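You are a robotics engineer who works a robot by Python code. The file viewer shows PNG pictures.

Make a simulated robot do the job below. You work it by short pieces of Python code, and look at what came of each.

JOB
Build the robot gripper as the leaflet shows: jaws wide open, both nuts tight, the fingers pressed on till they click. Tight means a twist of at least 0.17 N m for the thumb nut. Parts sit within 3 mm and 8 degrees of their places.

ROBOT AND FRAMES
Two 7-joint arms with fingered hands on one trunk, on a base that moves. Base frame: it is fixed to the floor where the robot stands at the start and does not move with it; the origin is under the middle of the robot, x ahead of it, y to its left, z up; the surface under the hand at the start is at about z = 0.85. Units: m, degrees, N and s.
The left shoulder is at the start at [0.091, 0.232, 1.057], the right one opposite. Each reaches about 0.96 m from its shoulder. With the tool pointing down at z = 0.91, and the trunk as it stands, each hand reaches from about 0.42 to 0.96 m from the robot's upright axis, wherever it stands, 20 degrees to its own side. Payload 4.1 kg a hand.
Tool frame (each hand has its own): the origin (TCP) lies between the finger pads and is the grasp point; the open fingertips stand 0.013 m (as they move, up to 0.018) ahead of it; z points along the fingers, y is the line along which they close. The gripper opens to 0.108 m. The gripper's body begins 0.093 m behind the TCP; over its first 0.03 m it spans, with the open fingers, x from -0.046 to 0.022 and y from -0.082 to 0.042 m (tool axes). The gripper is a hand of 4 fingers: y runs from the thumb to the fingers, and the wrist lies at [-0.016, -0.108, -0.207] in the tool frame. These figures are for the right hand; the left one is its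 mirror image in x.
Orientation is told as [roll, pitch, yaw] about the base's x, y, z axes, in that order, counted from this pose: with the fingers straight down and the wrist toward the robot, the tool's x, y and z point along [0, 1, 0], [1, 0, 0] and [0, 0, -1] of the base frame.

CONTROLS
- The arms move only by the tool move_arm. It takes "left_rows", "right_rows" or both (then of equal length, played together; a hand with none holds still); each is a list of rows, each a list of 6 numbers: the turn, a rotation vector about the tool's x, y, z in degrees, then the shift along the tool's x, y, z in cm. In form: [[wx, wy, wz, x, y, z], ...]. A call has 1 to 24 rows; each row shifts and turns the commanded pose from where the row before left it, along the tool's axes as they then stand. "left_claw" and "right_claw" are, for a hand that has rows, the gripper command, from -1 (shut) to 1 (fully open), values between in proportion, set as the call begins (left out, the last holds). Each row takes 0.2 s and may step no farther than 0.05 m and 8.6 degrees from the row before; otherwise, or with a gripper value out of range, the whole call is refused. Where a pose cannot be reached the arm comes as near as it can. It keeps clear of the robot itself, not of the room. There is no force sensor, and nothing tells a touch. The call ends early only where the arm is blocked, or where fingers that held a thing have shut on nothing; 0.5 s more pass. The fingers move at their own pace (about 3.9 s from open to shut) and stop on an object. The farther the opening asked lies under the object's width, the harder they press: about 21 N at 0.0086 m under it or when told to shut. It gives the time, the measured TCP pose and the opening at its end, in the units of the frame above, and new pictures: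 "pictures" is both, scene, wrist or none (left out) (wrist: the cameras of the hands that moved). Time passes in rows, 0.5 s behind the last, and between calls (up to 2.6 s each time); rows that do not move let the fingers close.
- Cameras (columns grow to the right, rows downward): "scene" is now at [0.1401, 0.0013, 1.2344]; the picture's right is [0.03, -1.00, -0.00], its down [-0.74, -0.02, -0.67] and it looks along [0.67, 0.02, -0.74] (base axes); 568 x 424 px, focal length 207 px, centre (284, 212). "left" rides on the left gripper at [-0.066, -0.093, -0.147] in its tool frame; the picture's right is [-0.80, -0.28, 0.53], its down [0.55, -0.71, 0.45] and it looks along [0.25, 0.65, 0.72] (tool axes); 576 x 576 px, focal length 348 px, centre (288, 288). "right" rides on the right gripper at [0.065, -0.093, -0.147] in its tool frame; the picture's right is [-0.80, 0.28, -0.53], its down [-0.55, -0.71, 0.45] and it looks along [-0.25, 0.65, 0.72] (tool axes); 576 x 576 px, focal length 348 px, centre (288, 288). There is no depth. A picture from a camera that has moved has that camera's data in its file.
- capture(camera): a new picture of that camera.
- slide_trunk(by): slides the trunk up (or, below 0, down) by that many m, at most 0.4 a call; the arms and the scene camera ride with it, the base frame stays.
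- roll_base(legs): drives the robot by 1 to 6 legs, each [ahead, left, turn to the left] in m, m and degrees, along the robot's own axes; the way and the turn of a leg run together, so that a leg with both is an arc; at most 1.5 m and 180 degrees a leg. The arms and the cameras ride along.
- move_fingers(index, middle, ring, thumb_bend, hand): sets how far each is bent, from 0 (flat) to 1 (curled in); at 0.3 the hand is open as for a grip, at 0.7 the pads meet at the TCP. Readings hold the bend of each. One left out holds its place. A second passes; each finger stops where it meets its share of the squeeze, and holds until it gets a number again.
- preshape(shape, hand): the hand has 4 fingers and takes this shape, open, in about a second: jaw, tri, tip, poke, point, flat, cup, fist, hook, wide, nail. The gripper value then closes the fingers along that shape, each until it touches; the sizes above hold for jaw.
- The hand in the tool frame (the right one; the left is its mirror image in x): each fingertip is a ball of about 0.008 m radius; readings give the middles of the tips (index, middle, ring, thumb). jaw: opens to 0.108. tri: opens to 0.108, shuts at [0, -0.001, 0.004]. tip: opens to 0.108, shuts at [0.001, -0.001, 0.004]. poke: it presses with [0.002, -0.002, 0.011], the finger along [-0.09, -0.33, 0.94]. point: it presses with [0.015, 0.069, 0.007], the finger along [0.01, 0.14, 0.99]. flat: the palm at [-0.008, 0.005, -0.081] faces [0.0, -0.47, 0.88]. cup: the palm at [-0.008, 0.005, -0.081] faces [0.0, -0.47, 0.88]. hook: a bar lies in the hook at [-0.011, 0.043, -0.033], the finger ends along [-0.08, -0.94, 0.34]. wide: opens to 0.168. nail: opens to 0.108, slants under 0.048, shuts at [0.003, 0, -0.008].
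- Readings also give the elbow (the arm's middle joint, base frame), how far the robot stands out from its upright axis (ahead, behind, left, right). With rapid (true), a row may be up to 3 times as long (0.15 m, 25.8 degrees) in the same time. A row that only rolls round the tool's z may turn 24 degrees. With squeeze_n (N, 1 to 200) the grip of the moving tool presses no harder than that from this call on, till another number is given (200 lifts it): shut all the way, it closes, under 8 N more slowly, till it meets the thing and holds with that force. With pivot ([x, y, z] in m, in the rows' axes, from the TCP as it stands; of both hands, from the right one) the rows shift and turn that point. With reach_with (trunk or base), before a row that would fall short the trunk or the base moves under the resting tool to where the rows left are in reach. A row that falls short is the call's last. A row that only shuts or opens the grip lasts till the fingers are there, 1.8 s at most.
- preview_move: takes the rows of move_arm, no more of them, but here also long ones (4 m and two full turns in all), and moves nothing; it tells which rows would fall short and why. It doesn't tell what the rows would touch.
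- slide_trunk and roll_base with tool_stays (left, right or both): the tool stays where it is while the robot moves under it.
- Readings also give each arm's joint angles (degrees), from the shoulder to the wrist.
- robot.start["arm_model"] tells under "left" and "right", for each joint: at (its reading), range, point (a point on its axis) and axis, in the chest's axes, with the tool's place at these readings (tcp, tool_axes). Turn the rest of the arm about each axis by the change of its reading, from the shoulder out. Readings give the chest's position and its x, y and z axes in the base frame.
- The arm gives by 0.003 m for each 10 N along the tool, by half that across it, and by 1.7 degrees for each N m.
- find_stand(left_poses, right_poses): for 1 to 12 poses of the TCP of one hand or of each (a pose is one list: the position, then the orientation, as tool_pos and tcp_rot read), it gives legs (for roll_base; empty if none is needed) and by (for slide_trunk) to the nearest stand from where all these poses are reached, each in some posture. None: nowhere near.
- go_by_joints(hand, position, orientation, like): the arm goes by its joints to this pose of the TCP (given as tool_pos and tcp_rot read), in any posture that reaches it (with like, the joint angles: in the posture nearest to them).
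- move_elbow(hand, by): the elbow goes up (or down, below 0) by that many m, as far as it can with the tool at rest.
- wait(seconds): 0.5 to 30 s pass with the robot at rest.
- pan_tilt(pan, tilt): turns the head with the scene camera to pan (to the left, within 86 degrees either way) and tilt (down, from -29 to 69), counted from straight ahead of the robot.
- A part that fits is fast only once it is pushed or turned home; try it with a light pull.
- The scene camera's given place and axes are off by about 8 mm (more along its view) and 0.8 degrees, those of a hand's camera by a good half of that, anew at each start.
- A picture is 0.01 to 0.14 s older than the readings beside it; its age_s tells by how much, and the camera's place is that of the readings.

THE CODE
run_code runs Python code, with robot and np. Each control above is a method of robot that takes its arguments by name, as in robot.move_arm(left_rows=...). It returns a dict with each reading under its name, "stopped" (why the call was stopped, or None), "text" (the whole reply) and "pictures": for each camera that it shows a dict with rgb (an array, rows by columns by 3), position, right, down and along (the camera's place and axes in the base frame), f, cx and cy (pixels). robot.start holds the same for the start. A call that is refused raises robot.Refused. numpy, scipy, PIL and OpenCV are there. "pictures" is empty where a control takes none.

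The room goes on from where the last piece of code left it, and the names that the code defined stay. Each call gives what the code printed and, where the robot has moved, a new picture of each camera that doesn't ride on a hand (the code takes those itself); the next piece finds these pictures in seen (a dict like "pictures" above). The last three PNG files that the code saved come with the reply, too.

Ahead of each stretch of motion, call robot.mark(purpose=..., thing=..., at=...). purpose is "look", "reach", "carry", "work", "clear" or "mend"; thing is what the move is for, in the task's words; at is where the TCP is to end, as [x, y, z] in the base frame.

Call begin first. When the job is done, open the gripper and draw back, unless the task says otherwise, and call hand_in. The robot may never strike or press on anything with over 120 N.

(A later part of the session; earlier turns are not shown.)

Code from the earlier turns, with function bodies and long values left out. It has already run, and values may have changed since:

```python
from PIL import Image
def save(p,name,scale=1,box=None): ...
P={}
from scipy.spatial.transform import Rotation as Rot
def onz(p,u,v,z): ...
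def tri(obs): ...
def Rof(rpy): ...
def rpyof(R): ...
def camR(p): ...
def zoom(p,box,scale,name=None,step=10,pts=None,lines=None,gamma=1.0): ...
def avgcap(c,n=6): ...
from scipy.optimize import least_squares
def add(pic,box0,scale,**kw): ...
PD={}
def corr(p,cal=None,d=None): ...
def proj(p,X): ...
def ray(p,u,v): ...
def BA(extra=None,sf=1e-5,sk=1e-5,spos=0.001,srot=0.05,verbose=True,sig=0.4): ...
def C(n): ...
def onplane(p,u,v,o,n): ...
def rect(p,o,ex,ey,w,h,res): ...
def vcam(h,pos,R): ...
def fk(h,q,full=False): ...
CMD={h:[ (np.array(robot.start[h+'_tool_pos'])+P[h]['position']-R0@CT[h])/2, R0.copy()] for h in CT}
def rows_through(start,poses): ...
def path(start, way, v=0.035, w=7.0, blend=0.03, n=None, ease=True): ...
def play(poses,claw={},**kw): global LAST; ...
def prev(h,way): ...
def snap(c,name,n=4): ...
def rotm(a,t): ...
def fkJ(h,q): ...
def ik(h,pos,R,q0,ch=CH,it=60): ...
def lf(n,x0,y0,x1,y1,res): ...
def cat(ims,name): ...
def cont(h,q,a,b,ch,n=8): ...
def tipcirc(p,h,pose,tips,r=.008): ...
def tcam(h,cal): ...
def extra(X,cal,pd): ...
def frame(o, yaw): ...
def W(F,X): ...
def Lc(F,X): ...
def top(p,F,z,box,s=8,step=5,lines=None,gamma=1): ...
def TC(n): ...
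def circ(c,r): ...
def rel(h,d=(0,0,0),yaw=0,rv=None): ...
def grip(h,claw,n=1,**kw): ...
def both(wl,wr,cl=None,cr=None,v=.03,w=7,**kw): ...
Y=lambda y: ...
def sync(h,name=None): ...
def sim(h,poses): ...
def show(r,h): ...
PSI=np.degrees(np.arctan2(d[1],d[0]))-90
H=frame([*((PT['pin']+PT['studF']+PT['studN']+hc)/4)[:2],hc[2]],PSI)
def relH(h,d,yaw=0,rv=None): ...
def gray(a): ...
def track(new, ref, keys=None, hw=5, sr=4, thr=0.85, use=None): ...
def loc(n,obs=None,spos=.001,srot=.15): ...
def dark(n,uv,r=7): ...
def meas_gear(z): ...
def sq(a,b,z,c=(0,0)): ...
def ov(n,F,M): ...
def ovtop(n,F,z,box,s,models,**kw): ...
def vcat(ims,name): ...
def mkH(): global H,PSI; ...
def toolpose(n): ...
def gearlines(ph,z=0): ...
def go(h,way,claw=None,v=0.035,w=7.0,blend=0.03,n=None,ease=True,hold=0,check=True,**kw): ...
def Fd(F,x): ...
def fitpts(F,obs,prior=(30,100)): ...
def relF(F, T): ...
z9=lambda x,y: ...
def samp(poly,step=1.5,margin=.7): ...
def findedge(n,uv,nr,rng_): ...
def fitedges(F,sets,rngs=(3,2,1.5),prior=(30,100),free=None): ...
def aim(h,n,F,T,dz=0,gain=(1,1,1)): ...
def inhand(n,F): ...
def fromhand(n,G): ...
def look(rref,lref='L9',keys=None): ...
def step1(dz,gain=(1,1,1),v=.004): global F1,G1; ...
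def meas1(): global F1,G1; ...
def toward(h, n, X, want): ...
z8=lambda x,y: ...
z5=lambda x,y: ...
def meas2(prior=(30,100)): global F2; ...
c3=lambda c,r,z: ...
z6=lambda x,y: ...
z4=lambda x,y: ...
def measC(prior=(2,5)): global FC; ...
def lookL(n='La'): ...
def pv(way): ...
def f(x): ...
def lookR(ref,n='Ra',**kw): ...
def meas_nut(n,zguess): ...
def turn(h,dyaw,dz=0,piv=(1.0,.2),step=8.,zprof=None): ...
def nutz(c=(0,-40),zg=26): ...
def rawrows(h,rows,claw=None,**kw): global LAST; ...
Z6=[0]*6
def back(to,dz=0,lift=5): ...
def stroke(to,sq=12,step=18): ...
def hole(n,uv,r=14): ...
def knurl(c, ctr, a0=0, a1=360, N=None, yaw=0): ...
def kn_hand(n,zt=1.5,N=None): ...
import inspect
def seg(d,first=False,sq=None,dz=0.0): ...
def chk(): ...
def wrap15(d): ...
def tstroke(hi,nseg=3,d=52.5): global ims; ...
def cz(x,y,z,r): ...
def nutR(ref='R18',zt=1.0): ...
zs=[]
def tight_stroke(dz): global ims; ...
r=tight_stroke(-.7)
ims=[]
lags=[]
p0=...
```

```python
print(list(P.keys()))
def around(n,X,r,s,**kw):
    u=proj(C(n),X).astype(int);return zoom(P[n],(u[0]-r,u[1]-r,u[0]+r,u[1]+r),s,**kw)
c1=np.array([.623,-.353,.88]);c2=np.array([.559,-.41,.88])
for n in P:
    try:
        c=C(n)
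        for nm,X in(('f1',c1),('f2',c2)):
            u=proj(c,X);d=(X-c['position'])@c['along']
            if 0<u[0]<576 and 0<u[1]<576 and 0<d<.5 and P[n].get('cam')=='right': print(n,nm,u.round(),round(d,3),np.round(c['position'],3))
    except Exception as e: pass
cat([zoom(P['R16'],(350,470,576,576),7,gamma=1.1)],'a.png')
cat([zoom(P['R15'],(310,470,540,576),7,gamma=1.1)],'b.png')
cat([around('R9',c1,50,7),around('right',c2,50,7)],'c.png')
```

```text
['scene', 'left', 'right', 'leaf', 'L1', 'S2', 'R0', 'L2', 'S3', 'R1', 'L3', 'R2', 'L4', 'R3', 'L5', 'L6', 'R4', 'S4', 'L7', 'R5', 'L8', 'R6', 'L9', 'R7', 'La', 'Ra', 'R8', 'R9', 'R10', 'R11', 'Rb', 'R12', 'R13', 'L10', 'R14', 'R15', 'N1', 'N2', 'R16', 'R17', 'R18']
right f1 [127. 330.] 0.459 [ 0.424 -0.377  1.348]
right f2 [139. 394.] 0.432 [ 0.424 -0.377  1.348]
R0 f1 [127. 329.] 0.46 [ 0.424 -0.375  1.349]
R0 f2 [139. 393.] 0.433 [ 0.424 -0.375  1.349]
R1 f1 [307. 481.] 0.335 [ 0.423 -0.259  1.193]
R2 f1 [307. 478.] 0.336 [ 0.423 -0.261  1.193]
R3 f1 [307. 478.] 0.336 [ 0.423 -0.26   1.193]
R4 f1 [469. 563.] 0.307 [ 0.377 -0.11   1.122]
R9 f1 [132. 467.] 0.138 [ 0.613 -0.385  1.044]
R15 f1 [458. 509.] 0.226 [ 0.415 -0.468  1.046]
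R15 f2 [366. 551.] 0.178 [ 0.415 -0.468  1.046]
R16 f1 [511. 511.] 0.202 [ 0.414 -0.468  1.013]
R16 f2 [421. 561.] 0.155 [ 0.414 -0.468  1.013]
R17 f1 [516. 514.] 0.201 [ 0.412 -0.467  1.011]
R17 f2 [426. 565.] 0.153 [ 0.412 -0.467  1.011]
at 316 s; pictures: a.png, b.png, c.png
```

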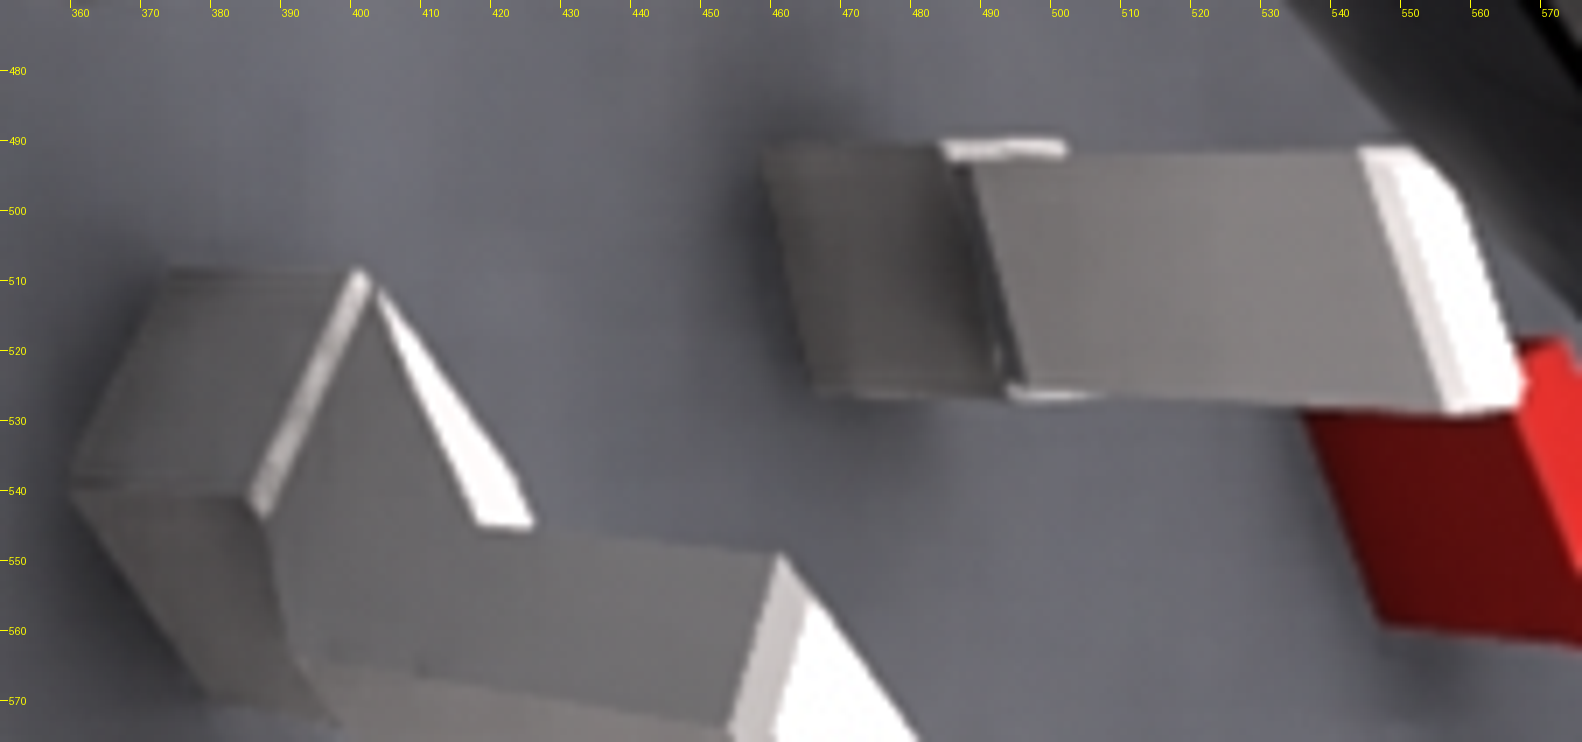

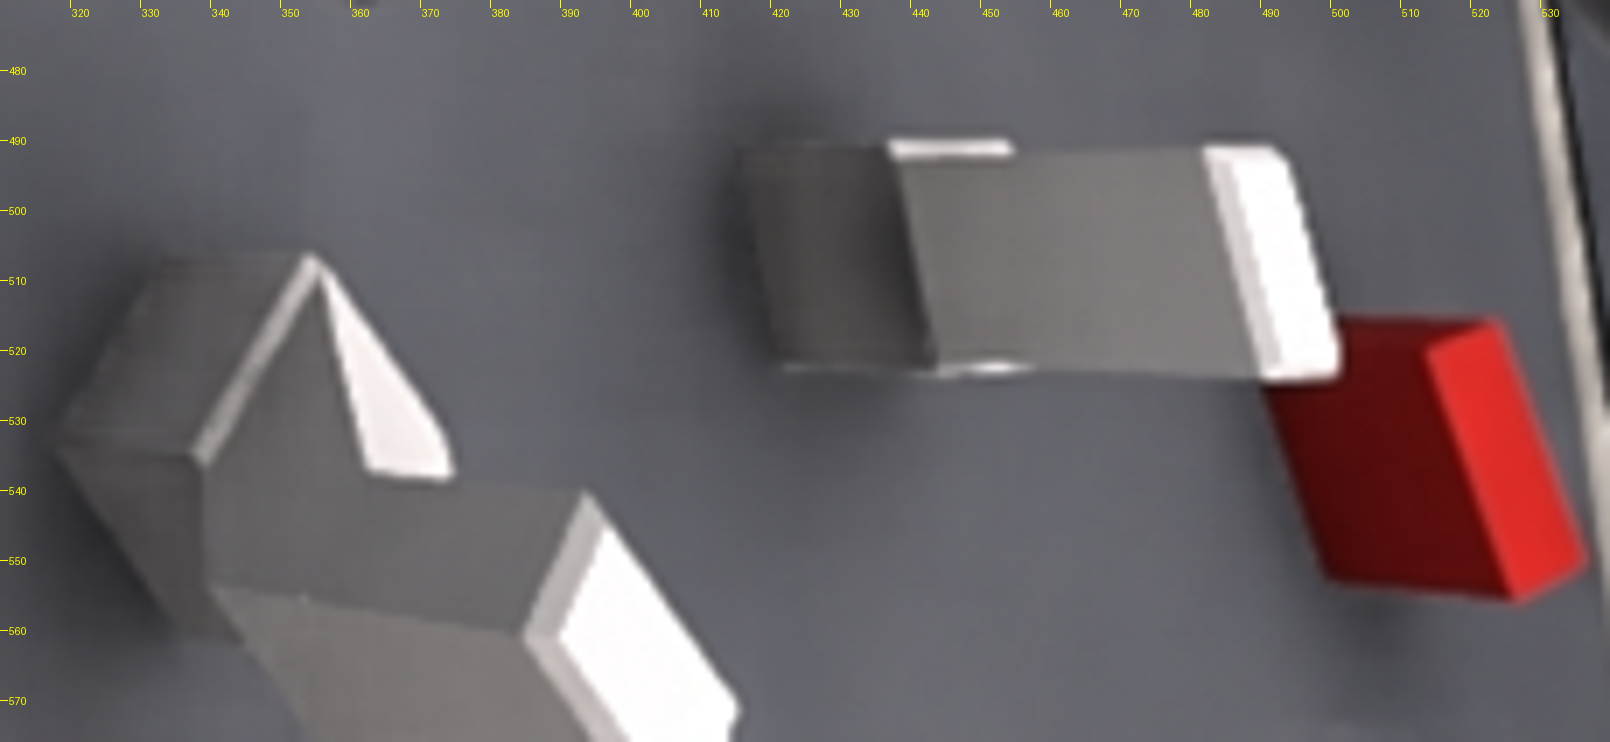

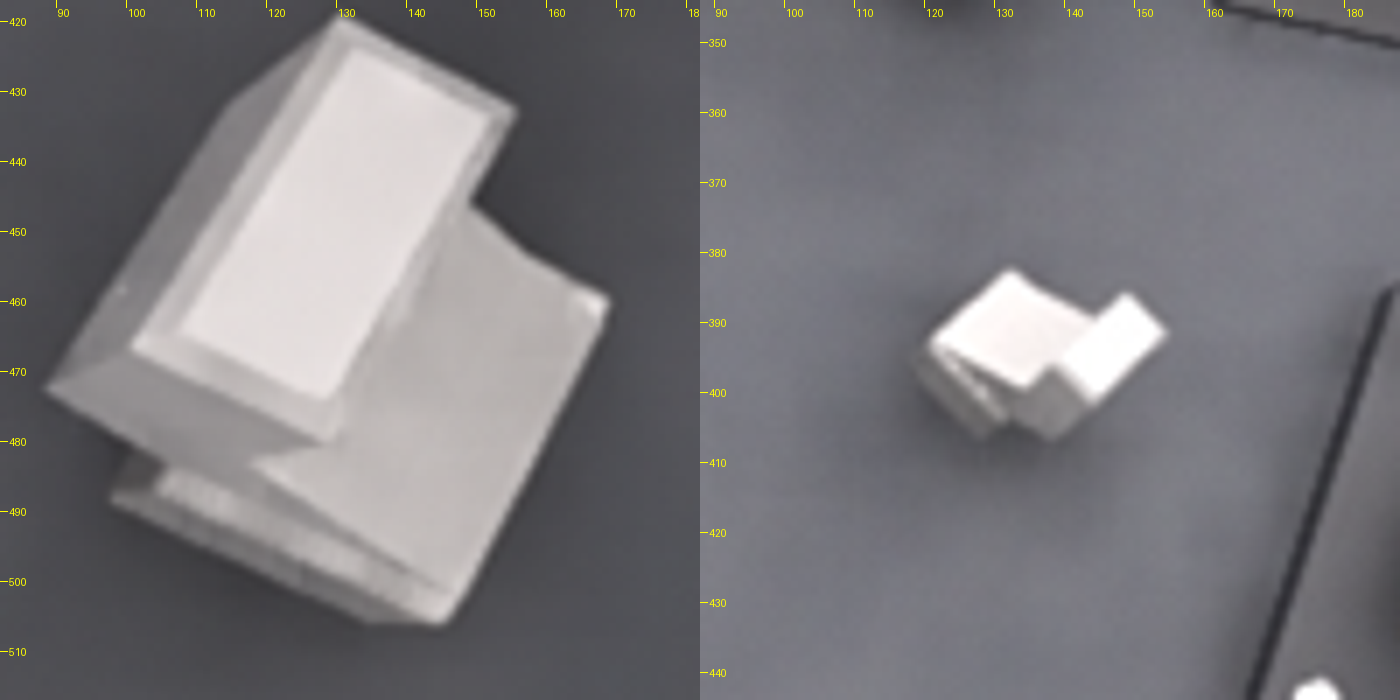

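```python
def fpt(g,k):
    a,b,hs,w,x0,x1,hk,hc,ht,c=g;t,sx,sy=k;sx=1 if sx=='+' else -1;sy=1 if sy=='+' else -1
    if t=='b': return [sx*a,sy*b,0]
    if t=='s': return [sx*a,sy*b,hs]
    x=x1 if sx>0 else x0
    if t=='k': return [x,sy*w,hk]
    if t=='c': return [x,sy*w,hc]
    if t=='t': return [x-sx*c,sy*(w-c),ht]
FO=[]
def addF(i,n,o,s,d):
    for k,(x,y) in d.items(): FO.append((i,n,k,np.array([o[0]+x/s,o[1]+y/s])))
addF(1,'R16',(350,470),7,{'b--':(168,268),'b+-':(66,487),'b++':(205,695),'s--':(355,268),'s+-':(247,495),'k--':(478,524),'k+-':(293,655),'c--':(779,552),'c+-':(727,728),'t--':(808,600)})
addF(1,'R15',(310,470),7,{'b--':(162,257),'b+-':(48,440),'b++':(178,632),'s--':(308,254),'s+-':(190,452),'k--':(367,470),'k+-':(208,585),'c--':(585,490),'c+-':(523,637),'t--':(607,527),'t+-':(560,637),'t-+':(740,708)})
addF(0,'R15',(310,470),7,{'b+-':(737,147),'b++':(778,368),'s+-':(888,141),'s--':(1010,140),'c+-':(1203,147),'c++':(1262,380)})
addF(0,'R16',(350,470),7,{'b+-':(757,143),'b++':(812,390),'s+-':(940,141),'s--':(1064,139),'k+-':(970,163),'k++':(1028,385),'c+-':(1358,148),'c++':(1447,413)})
o9=tuple(proj(C('R9'),c1).astype(int)-50);print(o9)
addF(0,'R9',o9,7,{'t+-':(355,47),'t--':(487,120),'t-+':(325,398),'t++':(182,333),'c+-':(342,12),'c--':(517,110),'c-+':(335,442),'c++':(130,347),'k++':(45,387),'k-+':(250,463),'s--':(610,297),'s-+':(445,625),'b++':(110,498),'s++':(157,492)})
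o0=proj(C('right'),c2).astype(int)-50;o0=(o0[0]-100,o0[1])
addF(1,'right',o0,7,{'s-+':(1010,270),'s--':(928,345),'c-+':(1127,293),'c++':(1167,332),'c+-':(1093,405),'c--':(1056,365),'k+-':(1053,441)})
pics=['R15','R16','R9','right']
def FF(x,y,z,az): return (np.array([x,y,z]),Rot.from_euler('z',az,degrees=True).as_matrix())
def resF(v):
    g=v[:10];Fs=[FF(v[10]/1000,v[11]/1000,v[16]/1000,v[12]),FF(v[13]/1000,v[14]/1000,v[16]/1000,v[15])];D={n:v[17+6*i:23+6*i] for i,n in enumerate(pics)}
    cs={n:corr(P[n],None,np.r_[np.radians(D[n][:3]*.12),D[n][3:]*.001]) for n in pics}
    return np.concatenate([(proj(cs[n],W(Fs[i],fpt(g,k)))-uv)/.5 for i,n,k,uv in FO]+[v[17:],[(v[16]-851)/.7]])
v0=np.r_[9.5,9.5,18,8,9,17,28,54,56,1,628,-350,-148,560,-403,-104,851,np.zeros(24)]
s=least_squares(resF,v0,loss='soft_l1',f_scale=2);v=s.x
print(dict(zip('a b hs w x0 x1 hk hc ht c'.split(),v[:10].round(2))),v[10:17].round(2),np.abs(s.fun).mean()*.5,v[17:].round(1))
G=v[:10].copy();F1=FF(v[10]/1000,v[11]/1000,v[16]/1000,v[12]);F2=FF(v[13]/1000,v[14]/1000,v[16]/1000,v[15])
def fmodel(g):
    M=[]
    for t in 'bskct': M.append(np.array([fpt(g,t+k) for k in('++','+-','--','-+','++')]))
    for k in('++','+-','--','-+'):
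        M.append(np.array([fpt(g,'b'+k),fpt(g,'s'+k)]));s_=fpt(g,'s'+k);s_[1]=np.sign(s_[1])*g[3]
        M.append(np.array([s_]+[fpt(g,t+k) for t in 'kct']))
    return M
MF=fmodel(G)
cat([zoom(P['R15'],(310,470,540,576),7,lines=ov('R15',F1,MF)+ov('R15',F2,MF))],'b.png')
cat([Image.fromarray(P[n]['rgb']) for n in('L8','L9','L10')],'a.png')
```

```text
(np.int64(82), np.int64(417))
{'a': np.float64(9.19), 'b': np.float64(9.32), 'hs': np.float64(18.49), 'w': np.float64(7.97), 'x0': np.float64(8.09), 'x1': np.float64(18.18), 'hk': np.float64(26.42), 'hc': np.float64(56.35), 'ht': np.float64(57.72), 'c': np.float64(1.29)} [ 626.83 -349.56 -149.26  558.87 -403.24 -106.47  851.13] 0.5365791273261028 [ 0.3  0.3 -0.  -0.  -0.5  0.  -0.5  0.1 -0.1  0.3 -0.2  0.1 -0.4 -0.4  0.   0.4  0.3 -0.1  0.3  0.6 -0.  -0.6  0.4 -0.3]
at 316 s; pictures: b.png, a.png
```

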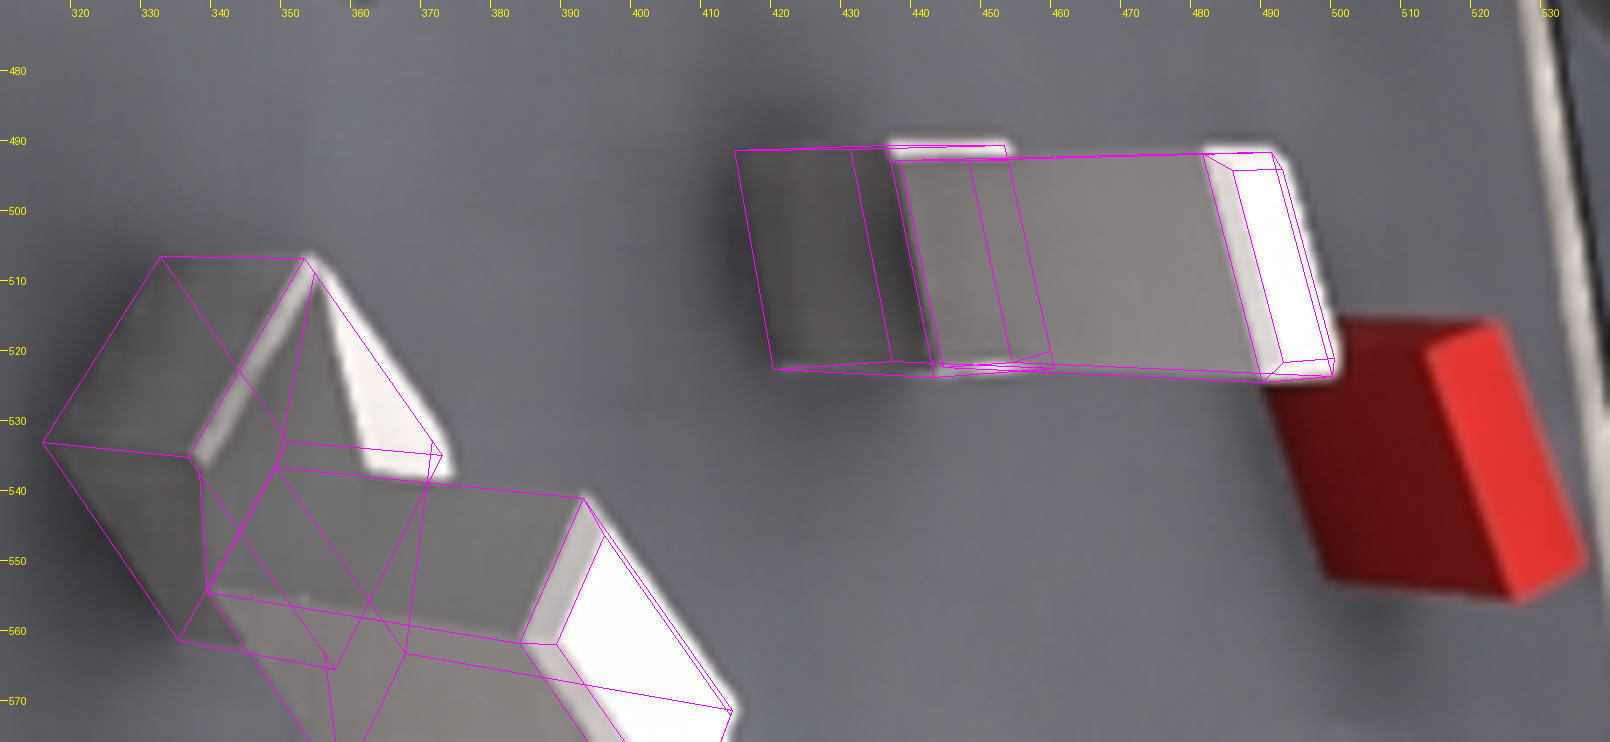

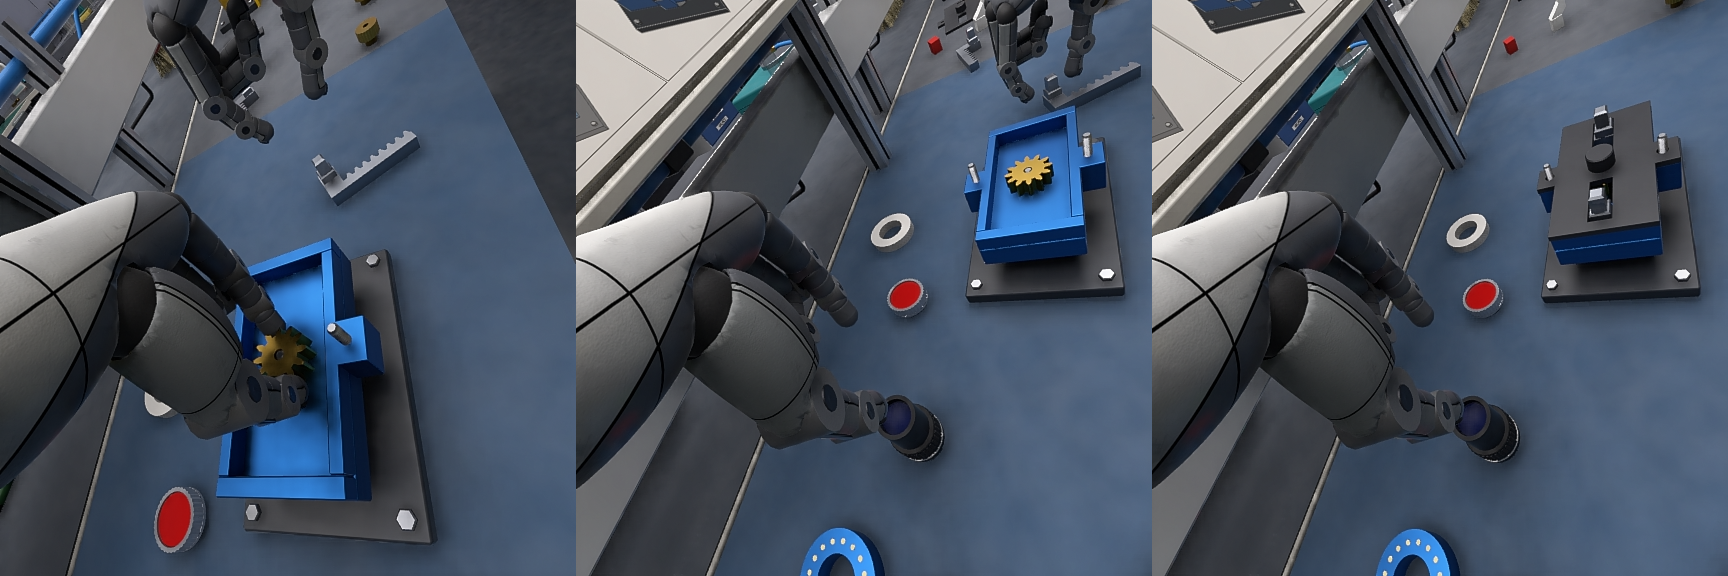

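```python
def fpt(g,k):
    a,b,hs,w,x0,x1,hk,hc,ht,c=g[:10];t,sx,sy=k;sx=1 if sx=='+' else -1;sy=1 if sy=='+' else -1
    if t=='b': return [sx*a,sy*b,0]
    if t=='s': return [sx*a,sy*b,hs]
    x=x1 if sx>0 else x0
    if t=='k': return [x,sy*w,hk if sx>0 else g[10]]
    if t=='c': return [x,sy*w,hc]
    if t=='t': return [x-sx*c,sy*(w-c),ht]
def resF(v):
    g=np.r_[v[:10],v[-1]];Fs=[FF(v[10]/1000,v[11]/1000,v[16]/1000,v[12]),FF(v[13]/1000,v[14]/1000,v[16]/1000,v[15])];D={n:v[17+6*i:23+6*i] for i,n in enumerate(pics)}
    cs={n:corr(P[n],None,np.r_[np.radians(D[n][:3]*.12),D[n][3:]*.001]) for n in pics}
    return np.concatenate([(proj(cs[n],W(Fs[i],fpt(g,k)))-uv)/.5 for i,n,k,uv in FO]+[v[17:-1],[(v[16]-851)/.7]])
s=least_squares(resF,np.r_[v,34],loss='soft_l1',f_scale=2);v=s.x
G=np.r_[v[:10],v[-1]];print(G.round(2),v[10:17].round(2),np.abs(s.fun).mean()*.5)
F1=FF(v[10]/1000,v[11]/1000,v[16]/1000,v[12]);F2=FF(v[13]/1000,v[14]/1000,v[16]/1000,v[15]);MF=fmodel(G)
out=[]
for n,box,sc in(('L8',(130,0,350,160),4),('L9',(390,0,530,120),5)):
    rd=P[n]['rd'];Ft=(np.array(rd['right_tool_pos']),Rof(rd['right_tcp_rot']) if 1 else 0);print(rd['right_tool_pos'],rd['right_tcp_rot'],rd['right_fingertips'])
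    grid=[np.array([[-10,y,10],[-10,y,-80]]) for y in(-20,0,20,40)]+[np.array([[-10,-20,z],[-10,40,z]]) for z in(0,-20,-40,-60)]
    out.append(zoom(P[n],box,sc,lines=ov(n,Ft,grid),gamma=.6))
cat(out,'a.png')
```

```text
[ 9.19  9.3  18.49  8.01  8.06 18.11 25.9  56.3  57.71  1.31 35.81] [ 626.85 -349.57 -149.27  558.77 -403.25 -106.17  851.18] 0.24855408401520485
[0.4678, -0.0681, 0.9353] [0.1, 0.2, 30.8] [[-0.0004, 0.0241, 0.0041], [-0.0102, -0.0039, -0.0503], [-0.0269, -0.0084, -0.0596], [-0.0022, -0.025, 0.0033]]
[0.4702, -0.0636, 0.8814] [0.1, 0.2, 30.8] [[-0.0004, 0.0241, 0.0041], [-0.0102, -0.0039, -0.0503], [-0.0269, -0.0084, -0.0596], [-0.0022, -0.025, 0.0033]]
at 316 s; pictures: a.png
```

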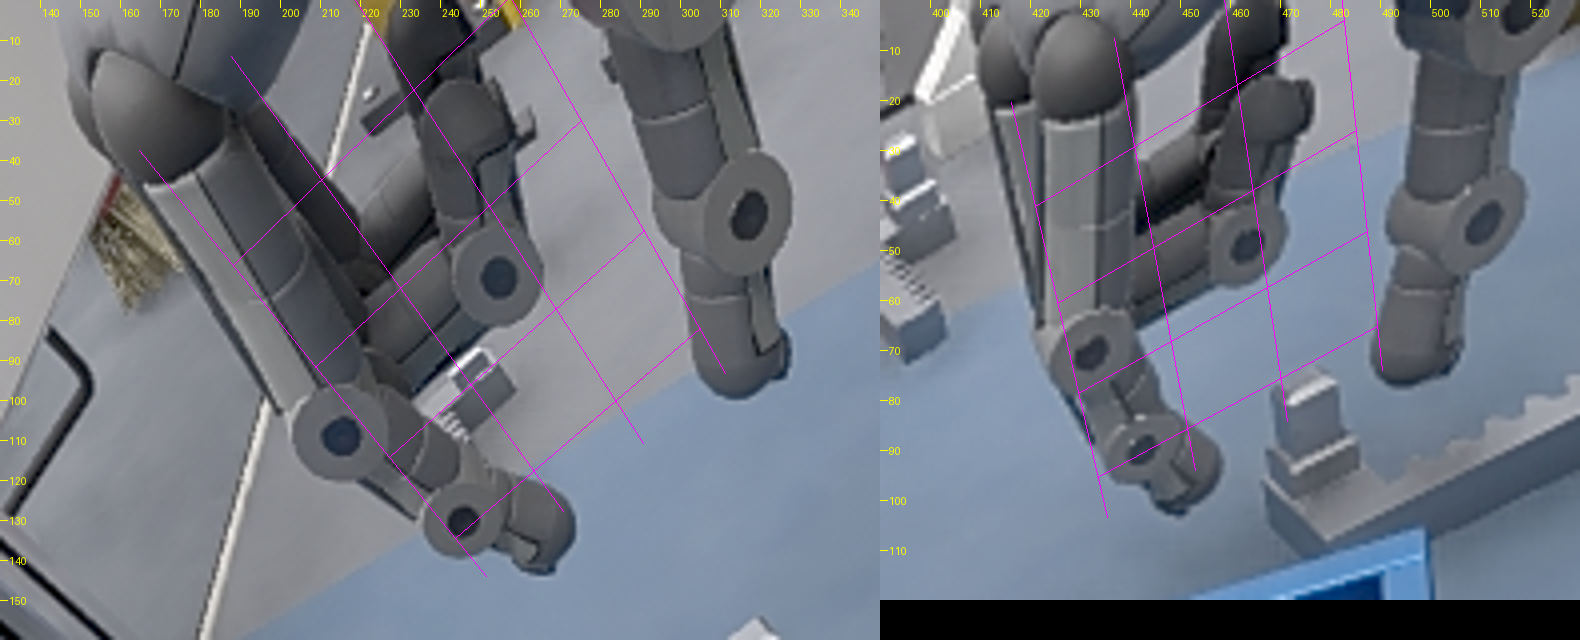

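```python
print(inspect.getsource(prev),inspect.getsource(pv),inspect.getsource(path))
def grasp_of(F,h=12,x=0):
    az=np.degrees(np.arctan2(F[1][1,0],F[1][0,0]));y=(az-90+60)%360-60;R=Y(y);return W(F,[x,0,h])-R@np.array([-.5,-.6,3.6])/1000,R,y
TL=FF(*W(H,[-49.6,.2,6.8]),PSI-90);TR=FF(*W(H,[50.3,0,6.8]),PSI+90)
up=lambda g,z:(np.array([g[0][0],g[0][1],z]),g[1])
g1,g2,gl,gr=[grasp_of(F) for F in(F1,F2,TL,TR)];print([(g[0].round(4),round(g[2],1)) for g in(g1,g2,gl,gr)])
st=up(CMD['right'],.98)
for nm,way in dict(f2=[st,up(g2,.95),g2[:2]],f2L=[st,up(g2,.95),g2[:2],up(g2,.98),up(gl,.98),gl[:2]],f1=[st,up(g1,.95),g1[:2]],f1L=[st,up(g1,.95),g1[:2],up(g1,.98),up(gl,.98),gl[:2]],f1R=[st,up(g1,.95),g1[:2],up(g1,.98),up(gr,.98),gr[:2]]).items():
    print(nm);print(prev('right',way))
```

```text
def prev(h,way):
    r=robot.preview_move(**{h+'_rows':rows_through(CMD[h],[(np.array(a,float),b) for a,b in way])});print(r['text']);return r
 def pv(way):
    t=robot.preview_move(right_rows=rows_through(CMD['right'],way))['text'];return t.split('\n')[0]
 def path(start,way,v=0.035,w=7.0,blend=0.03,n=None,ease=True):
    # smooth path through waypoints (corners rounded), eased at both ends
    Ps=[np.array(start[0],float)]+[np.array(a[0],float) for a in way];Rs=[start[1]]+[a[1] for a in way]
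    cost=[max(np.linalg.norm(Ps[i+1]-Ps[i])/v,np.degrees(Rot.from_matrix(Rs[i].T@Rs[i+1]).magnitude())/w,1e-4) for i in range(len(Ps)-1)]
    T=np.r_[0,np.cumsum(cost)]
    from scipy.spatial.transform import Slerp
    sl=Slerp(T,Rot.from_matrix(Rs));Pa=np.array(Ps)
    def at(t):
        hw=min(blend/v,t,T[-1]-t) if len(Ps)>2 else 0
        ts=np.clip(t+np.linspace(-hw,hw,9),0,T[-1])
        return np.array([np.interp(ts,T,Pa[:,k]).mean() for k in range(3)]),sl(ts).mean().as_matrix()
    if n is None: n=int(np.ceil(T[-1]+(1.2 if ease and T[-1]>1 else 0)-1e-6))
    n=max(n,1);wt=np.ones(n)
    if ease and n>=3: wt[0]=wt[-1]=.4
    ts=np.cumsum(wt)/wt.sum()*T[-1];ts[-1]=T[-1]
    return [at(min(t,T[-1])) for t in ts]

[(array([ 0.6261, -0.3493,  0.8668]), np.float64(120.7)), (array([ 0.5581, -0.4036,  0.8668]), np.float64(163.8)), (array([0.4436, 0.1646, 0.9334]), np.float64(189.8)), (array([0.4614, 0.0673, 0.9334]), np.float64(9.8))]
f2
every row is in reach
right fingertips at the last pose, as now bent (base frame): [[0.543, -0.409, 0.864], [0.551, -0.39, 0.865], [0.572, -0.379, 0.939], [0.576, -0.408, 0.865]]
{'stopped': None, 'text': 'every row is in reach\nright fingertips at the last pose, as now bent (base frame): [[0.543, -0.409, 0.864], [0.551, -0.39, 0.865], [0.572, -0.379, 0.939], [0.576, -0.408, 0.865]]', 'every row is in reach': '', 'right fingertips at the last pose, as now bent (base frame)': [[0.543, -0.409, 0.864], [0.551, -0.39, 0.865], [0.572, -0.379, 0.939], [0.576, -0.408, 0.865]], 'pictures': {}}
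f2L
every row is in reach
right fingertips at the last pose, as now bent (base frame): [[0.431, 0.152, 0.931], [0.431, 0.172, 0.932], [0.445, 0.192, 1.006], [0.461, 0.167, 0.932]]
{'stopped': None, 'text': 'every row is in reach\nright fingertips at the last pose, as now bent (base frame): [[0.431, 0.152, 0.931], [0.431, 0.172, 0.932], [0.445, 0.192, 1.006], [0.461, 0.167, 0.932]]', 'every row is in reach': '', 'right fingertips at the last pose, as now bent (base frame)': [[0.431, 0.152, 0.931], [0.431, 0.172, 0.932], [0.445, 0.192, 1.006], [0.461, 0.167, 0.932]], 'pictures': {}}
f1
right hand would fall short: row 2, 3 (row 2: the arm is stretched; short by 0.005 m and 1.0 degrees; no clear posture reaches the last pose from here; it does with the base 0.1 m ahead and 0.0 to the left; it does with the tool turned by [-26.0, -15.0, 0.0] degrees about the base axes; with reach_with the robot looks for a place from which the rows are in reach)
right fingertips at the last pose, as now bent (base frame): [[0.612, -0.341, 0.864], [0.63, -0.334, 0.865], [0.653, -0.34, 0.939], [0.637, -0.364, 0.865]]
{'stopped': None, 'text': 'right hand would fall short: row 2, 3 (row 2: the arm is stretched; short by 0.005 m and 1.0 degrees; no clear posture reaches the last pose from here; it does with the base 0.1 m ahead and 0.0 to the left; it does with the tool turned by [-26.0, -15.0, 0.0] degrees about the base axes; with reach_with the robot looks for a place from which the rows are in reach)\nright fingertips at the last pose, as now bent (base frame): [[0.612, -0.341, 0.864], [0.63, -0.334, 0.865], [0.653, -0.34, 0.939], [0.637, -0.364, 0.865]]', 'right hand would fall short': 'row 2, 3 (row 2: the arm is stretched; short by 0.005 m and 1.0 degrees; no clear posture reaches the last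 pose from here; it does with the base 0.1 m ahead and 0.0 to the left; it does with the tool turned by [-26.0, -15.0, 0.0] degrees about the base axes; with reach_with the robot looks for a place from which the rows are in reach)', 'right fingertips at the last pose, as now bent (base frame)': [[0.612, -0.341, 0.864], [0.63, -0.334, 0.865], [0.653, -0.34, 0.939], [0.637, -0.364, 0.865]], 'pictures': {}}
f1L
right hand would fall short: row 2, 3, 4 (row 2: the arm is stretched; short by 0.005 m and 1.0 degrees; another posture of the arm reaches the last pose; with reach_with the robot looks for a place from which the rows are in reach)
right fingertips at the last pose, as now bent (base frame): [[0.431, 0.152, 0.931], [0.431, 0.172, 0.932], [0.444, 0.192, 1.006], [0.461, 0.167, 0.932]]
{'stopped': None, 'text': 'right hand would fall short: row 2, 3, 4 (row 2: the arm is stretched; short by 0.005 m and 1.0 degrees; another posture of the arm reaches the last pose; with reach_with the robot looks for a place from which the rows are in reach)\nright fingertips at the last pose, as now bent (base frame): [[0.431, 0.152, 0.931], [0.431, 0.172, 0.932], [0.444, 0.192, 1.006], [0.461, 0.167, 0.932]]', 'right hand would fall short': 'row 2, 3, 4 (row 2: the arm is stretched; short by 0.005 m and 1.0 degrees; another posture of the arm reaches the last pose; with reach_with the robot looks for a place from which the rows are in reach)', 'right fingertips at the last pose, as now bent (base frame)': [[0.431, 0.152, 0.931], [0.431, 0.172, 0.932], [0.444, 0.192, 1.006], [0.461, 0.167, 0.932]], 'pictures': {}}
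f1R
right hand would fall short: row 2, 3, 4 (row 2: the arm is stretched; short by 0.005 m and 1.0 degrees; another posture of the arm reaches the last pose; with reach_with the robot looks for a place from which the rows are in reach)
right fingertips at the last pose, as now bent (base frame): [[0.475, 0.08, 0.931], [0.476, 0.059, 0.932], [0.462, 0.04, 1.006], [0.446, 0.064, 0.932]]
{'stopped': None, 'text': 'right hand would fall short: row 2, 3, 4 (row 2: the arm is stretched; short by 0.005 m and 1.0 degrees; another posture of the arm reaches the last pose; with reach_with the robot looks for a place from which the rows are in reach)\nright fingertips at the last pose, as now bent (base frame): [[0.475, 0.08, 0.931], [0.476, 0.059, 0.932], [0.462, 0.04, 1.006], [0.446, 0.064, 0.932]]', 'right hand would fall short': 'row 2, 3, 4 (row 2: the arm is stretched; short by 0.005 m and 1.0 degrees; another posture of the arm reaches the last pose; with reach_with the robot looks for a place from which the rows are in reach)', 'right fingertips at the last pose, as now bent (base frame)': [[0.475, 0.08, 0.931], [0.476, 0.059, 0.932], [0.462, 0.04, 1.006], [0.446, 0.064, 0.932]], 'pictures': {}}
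at 316 s; pictures: scene
```

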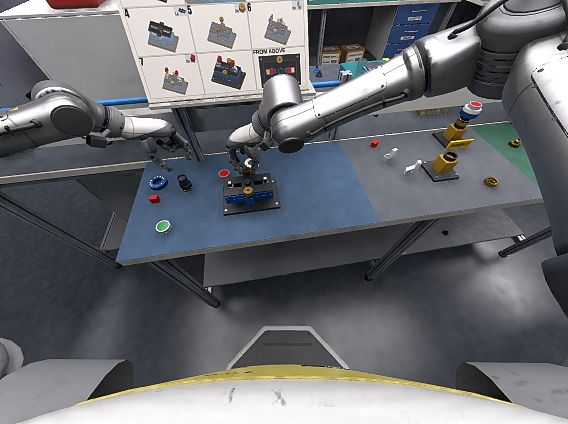

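```python
cL=np.array([.4404,.4087,.862]);cR=np.array([.706,-.326,.862])
for n in P:
    try:
        c=C(n)
        for nm,X in(('L',cL),('R',cR)):
            u=proj(c,X);d=(X-c['position'])@c['along']
            if 0<u[0]<576 and 0<u[1]<576 and 0<d<.55 and P[n].get('cam') in('right','left'): print(n,nm,u.round(),round(d,3),np.round(c['position'],3))
    except Exception as e: pass
cat([around('N2',cL,35,8),around('R14',cL,35,8),around('left',cL,35,8)],'a.png')
cat([around('R15',cR,35,8),around('R9',cR,45,6),around('right',cR,35,8)],'b.png')
```

```text
right R [140. 281.] 0.519 [ 0.424 -0.377  1.348]
R0 R [141. 280.] 0.52 [ 0.424 -0.375  1.349]
L2 R [455.  10.] 0.518 [0.369 0.207 1.182]
R1 R [337. 420.] 0.409 [ 0.423 -0.259  1.193]
R2 R [337. 417.] 0.409 [ 0.423 -0.261  1.193]
R3 R [337. 417.] 0.41 [ 0.423 -0.26   1.193]
R4 R [464. 474.] 0.38 [ 0.377 -0.11   1.122]
R5 R [533. 489.] 0.36 [ 0.361 -0.059  1.077]
R6 R [531. 488.] 0.36 [ 0.361 -0.06   1.077]
Ra L [204. 101.] 0.353 [0.404 0.06  1.075]
R8 L [325. 228.] 0.411 [0.398 0.066 1.101]
R10 L [340. 185.] 0.473 [ 0.414 -0.028  1.101]
R11 R [114. 212.] 0.21 [ 0.593 -0.424  1.049]
Rb R [125. 169.] 0.184 [ 0.593 -0.425  1.012]
R12 R [562. 456.] 0.476 [0.353 0.162 1.103]
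R14 L [467. 409.] 0.392 [0.458 0.011 1.095]
R15 R [512. 535.] 0.269 [ 0.415 -0.468  1.046]
N1 L [66. 53.] 0.285 [0.305 0.115 1.077]
N2 L [71. 57.] 0.287 [0.303 0.117 1.078]
R16 R [561. 539.] 0.245 [ 0.414 -0.468  1.013]
R17 R [565. 542.] 0.244 [ 0.412 -0.467  1.011]
R18 L [383. 259.] 0.443 [0.496 0.016 1.096]
at 316 s; pictures: a.png, b.png
```

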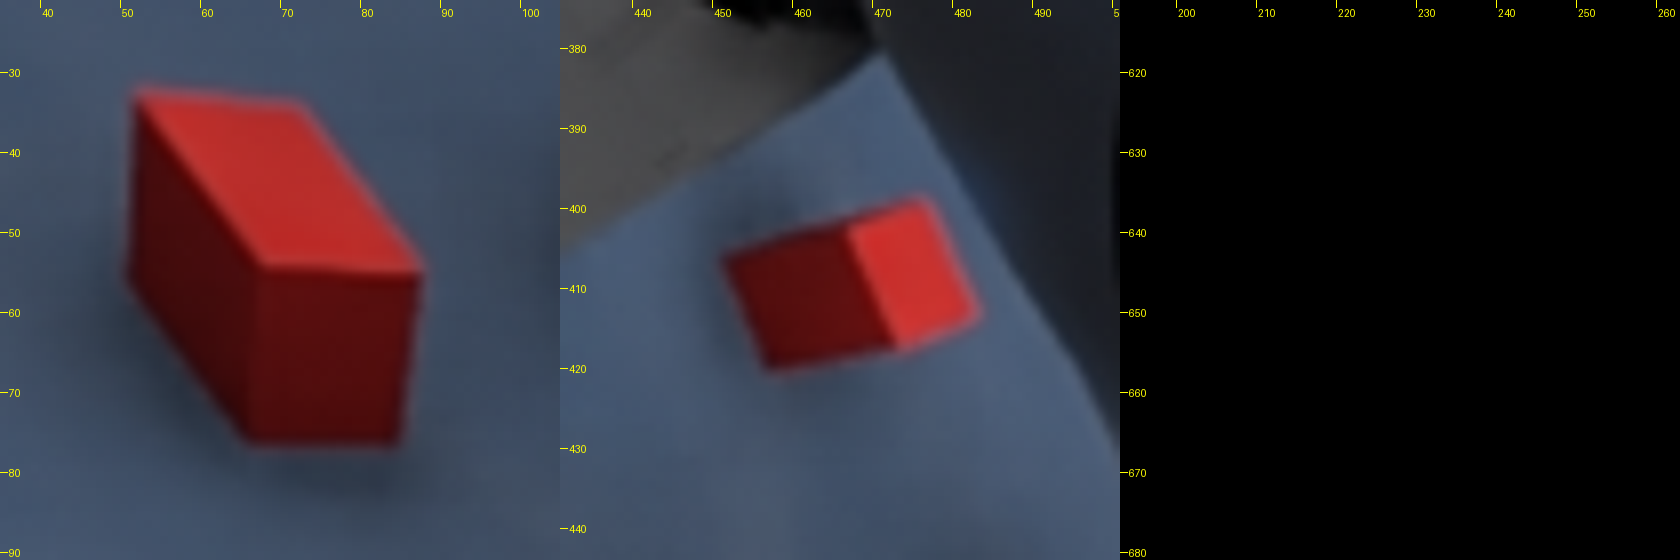

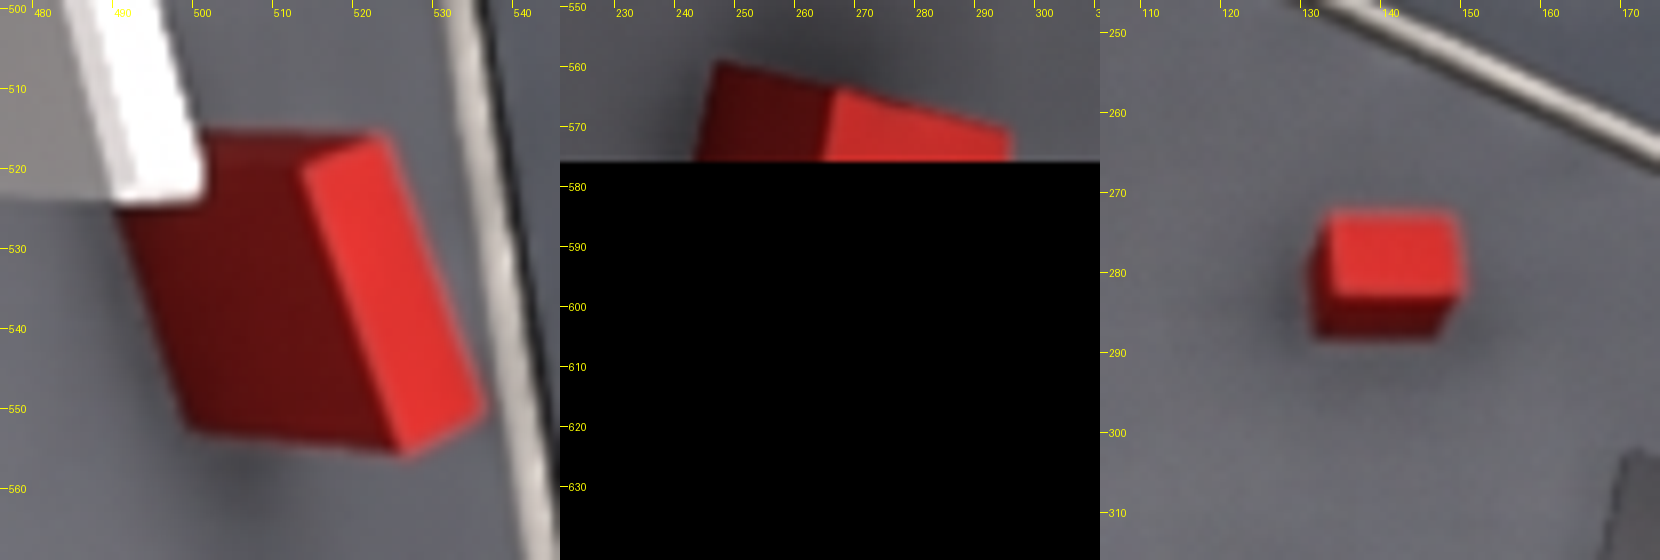

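```python
def px(n,X,r,s,pts,xo=0):
    o=proj(C(n),X).astype(int)-r;return [np.array([o[0]+(x-xo)/s,o[1]+y/s]) for x,y in pts]
PO={'L':[('N2',px('N2',cL,35,8,[(133,87),(302,102),(426,272),(260,265)]),px('N2',cL,35,8,[(125,280),(247,445),(400,447)])),
         ('R14',px('R14',cL,35,8,[(846,228),(926,193),(984,317),(900,352)],560),px('R14',cL,35,8,[(718,257),(767,373)],560))],
    'R':[('R15',px('R15',cR,35,8,[(301,170),(385,131),(489,410),(405,458)]),px('R15',cR,35,8,[(187,431)])),
         ('right',px('right',cR,35,8,[(1328,211),(1457,211),(1467,293),(1334,295)],1100),px('right',cR,35,8,[(1312,341),(1440,341)],1100))]}
SG=np.array([(1,1),(1,-1),(-1,-1),(-1,1)])
def boxpts(d,z): return np.c_[SG*d[:2],np.full(4,z)]
ini={};cor=[]
for k in PO:
    n,tp_,_=PO[k][0];X=np.array([onz(C(n),*u,.872) for u in tp_]);e=max([X[1]-X[0],X[2]-X[1]],key=np.linalg.norm);az=np.degrees(np.arctan2(e[1],e[0]))-90;ini[k]=[*(X.mean(0)[:2]*1000),az]
    F=FF(*X.mean(0)[:2],.851,az)
    for n,tp_,bt in PO[k]:
        sh=np.mean(tp_,0)-proj(C(n),W(F,[0,0,21]))
        for lv,us in((1,tp_),(0,bt)):
            for u in us: cor.append((k,n,lv,int(np.argmin(np.linalg.norm(proj(C(n),W(F,boxpts(np.array([8,11.5]),21*lv)))+sh-u,axis=1))),u))
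pp=['N2','R14','R15','right']
def resP(v):
    Fs={'L':FF(v[3]/1000,v[4]/1000,v[9]/1000,v[5]),'R':FF(v[6]/1000,v[7]/1000,v[10]/1000,v[8])}
    cs={n:corr(P[n],None,PD.get(n,np.zeros(6))+np.r_[np.radians(v[11+6*i:14+6*i]*.12),v[14+6*i:17+6*i]*.001]) for i,n in enumerate(pp)}
    return np.concatenate([(proj(cs[n],W(Fs[k],boxpts(v[:2],v[2]*lv)[i]))-u)/.4 for k,n,lv,i,u in cor]+[v[11:],(v[9:11]-851)/.7])
s=least_squares(resP,np.r_[8,11.5,21,ini['L'],ini['R'],851,851,np.zeros(24)]);w=s.x;print(w[:11].round(2),np.abs(s.fun).mean()*.4)
PG=w[:3].copy();PL=FF(w[3]/1000,w[4]/1000,w[9]/1000,w[5]);PR=FF(w[6]/1000,w[7]/1000,w[10]/1000,w[8])
for dx in(.04,.06):
    sh=lambda g:(g[0]-[dx,0,0],g[1])
    yR=(w[8]+90+90)%180-90;yL=(w[5]+90+90)%180-90;print('dx',dx,yR,yL)
    pr=(W(PR,[0,0,17]),Y(yR));pl=(W(PL,[0,0,17]),Y(yL))
    print(pv([sh(x) for x in[st,up(g1,.96),g1[:2],up(g1,.96),up(gr,.98),gr[:2],up(gr,1.02),up(pr,.98),pr,up(pr,1.0),(W(H,[37,0,85]),Y(PSI))]]))
    t=robot.preview_move(left_rows=rows_through(CMD['left'],[sh(x) for x in[CMD['left'],up(pl,.95),pl,up(pl,1.0),(W(H,[-37,0,85]),Y(PSI)),(W(H,[-37,0,62]),Y(PSI))]]))['text'];print(t.split('\n')[0])
```

```text
[   8.23   11.2    20.49  440.49  410.88 -172.89  707.15 -325.32 -141.31  850.86  851.03] 0.15353687008785177
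dx 0.04 -51.314068196100465 -82.89340431298942
every row is in reach
left hand would fall short: row 5, 6 (row 5: joint 3, 4 at its end (1 is at the shoulder); short by 0.086 m and 31.0 degrees; another posture of the arm reaches the last pose; with reach_with the robot looks for a place from which the rows are in reach)
dx 0.06 -51.314068196100465 -82.89340431298942
every row is in reach
left hand would fall short: row 5, 6 (row 5: joint 4 at its end (1 is at the shoulder); short by 0.13 m and 47.0 degrees; another posture of the arm reaches the last pose; with reach_with the robot looks for a place from which the rows are in reach)
at 316 s; pictures: scene
```

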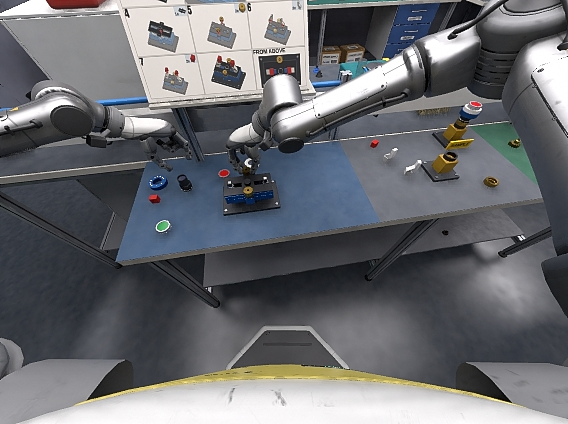

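```python
for dx in(0,.02,.03,.04):
    sh=lambda g:(g[0]-[dx,0,0],g[1])
    pr=(W(PR,[0,0,17]),Y(-51.3));pl=(W(PL,[0,0,17]),Y(7.1));print('dx',dx)
    print(pv([sh(x) for x in[st,up(g1,.96),g1[:2],up(g1,.96),up(gr,.98),gr[:2],up(gr,1.02),up(pr,.98),pr,up(pr,1.0),(W(H,[37,0,85]),Y(PSI)),(W(H,[37,0,62]),Y(PSI))]])[:200])
    t=robot.preview_move(left_rows=rows_through(CMD['left'],[sh(x) for x in[CMD['left'],up(pl,.93),pl,up(pl,.93),(W(H,[-37,0,85]),Y(PSI-90)),(W(H,[-37,0,62]),Y(PSI-90))]]))['text'];print(t.split('\n')[0][:250])
```

```text
dx 0
right hand would fall short: row 2, 3, 4 (row 2: the arm is stretched; short by 0.005 m and 1.0 degrees; another posture of the arm reaches the last pose; with reach_with the robot looks for a place f
every row is in reach
dx 0.02
every row is in reach
every row is in reach
dx 0.03
every row is in reach
every row is in reach
dx 0.04
every row is in reach
every row is in reach
at 316 s; pictures: scene
```

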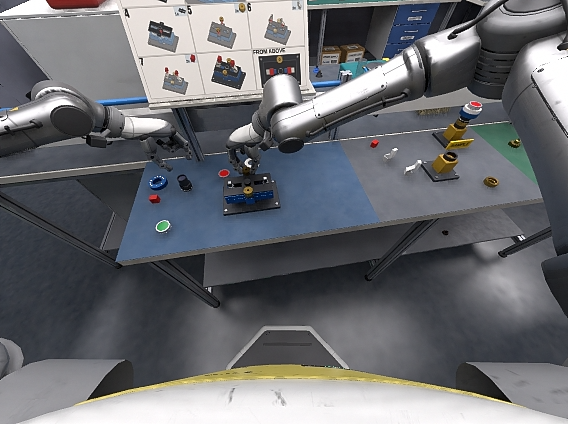

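```python
robot.mark(purpose='clear',thing='second thumb nut',at=[0.47,0.05,0.975])
rawrows('right',[Z6],claw=-.35)
p=CMD['right'][0]
go('right',[(p+[0,0,.04],Y(70)),(np.array([.475,.03,.975]),Y(90))],v=.04,blend=.015)
robot.mark(purpose='reach',thing='white finger',at=[float(x) for x in g2[0]])
LAST=robot.preshape(shape='tip',hand='right')
cl=[CMD['left'][0].copy(),CMD['left'][1].copy()]
LAST=robot.roll_base(legs=[[.035,0,0]],tool_stays='left');print(LAST['text'])
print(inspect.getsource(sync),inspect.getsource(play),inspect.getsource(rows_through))
print(CMD['left'][0],rpyof(CMD['left'][1]),CMD['right'][0],rpyof(CMD['right'][1]))
snap('left','La');snap('right','Ra')
```

```text
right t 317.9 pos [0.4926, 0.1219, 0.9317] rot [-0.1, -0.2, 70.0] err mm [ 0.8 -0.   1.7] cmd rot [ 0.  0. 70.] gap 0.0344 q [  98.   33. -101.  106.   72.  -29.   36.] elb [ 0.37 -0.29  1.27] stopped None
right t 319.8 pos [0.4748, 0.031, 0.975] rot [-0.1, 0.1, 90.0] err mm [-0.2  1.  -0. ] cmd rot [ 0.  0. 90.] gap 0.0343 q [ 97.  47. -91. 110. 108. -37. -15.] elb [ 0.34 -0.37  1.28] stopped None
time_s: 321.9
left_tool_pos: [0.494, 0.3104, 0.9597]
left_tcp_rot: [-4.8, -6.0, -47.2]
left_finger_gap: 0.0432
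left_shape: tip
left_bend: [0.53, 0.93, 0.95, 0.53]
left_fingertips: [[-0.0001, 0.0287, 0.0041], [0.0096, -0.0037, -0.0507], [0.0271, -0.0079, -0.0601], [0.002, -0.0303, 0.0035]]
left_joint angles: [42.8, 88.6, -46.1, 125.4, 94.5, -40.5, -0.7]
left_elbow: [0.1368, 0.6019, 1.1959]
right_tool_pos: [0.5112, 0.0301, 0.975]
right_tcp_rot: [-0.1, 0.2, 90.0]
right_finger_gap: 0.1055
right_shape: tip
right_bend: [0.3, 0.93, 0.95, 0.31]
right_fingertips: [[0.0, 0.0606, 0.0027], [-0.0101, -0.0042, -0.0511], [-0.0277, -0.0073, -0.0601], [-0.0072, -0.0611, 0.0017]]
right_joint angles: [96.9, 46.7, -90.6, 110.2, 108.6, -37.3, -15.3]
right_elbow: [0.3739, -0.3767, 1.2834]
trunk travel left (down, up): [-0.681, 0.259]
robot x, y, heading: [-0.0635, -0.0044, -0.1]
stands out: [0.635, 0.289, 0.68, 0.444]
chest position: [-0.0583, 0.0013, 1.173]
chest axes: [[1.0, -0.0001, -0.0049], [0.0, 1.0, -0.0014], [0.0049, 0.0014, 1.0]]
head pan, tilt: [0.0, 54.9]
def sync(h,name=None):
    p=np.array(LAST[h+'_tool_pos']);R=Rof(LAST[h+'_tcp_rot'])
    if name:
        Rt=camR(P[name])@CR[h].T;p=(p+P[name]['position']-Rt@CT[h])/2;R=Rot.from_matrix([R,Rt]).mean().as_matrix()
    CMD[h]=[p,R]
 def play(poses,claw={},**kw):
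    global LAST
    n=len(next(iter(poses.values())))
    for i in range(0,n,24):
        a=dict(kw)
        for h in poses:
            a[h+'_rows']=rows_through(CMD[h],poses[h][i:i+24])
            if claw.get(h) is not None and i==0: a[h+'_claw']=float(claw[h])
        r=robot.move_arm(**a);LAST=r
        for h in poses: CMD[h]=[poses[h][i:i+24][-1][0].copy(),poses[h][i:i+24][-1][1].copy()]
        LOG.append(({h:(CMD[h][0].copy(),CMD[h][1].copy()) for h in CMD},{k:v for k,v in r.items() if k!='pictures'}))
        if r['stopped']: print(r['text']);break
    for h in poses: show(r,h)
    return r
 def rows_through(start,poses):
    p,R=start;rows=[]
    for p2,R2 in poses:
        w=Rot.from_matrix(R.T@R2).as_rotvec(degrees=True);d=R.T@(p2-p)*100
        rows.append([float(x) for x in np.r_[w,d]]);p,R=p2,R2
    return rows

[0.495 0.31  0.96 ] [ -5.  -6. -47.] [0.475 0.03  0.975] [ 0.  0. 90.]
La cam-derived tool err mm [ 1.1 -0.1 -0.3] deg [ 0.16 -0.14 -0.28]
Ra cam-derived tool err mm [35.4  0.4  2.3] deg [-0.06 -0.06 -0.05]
at 322 s; pictures: scene
```

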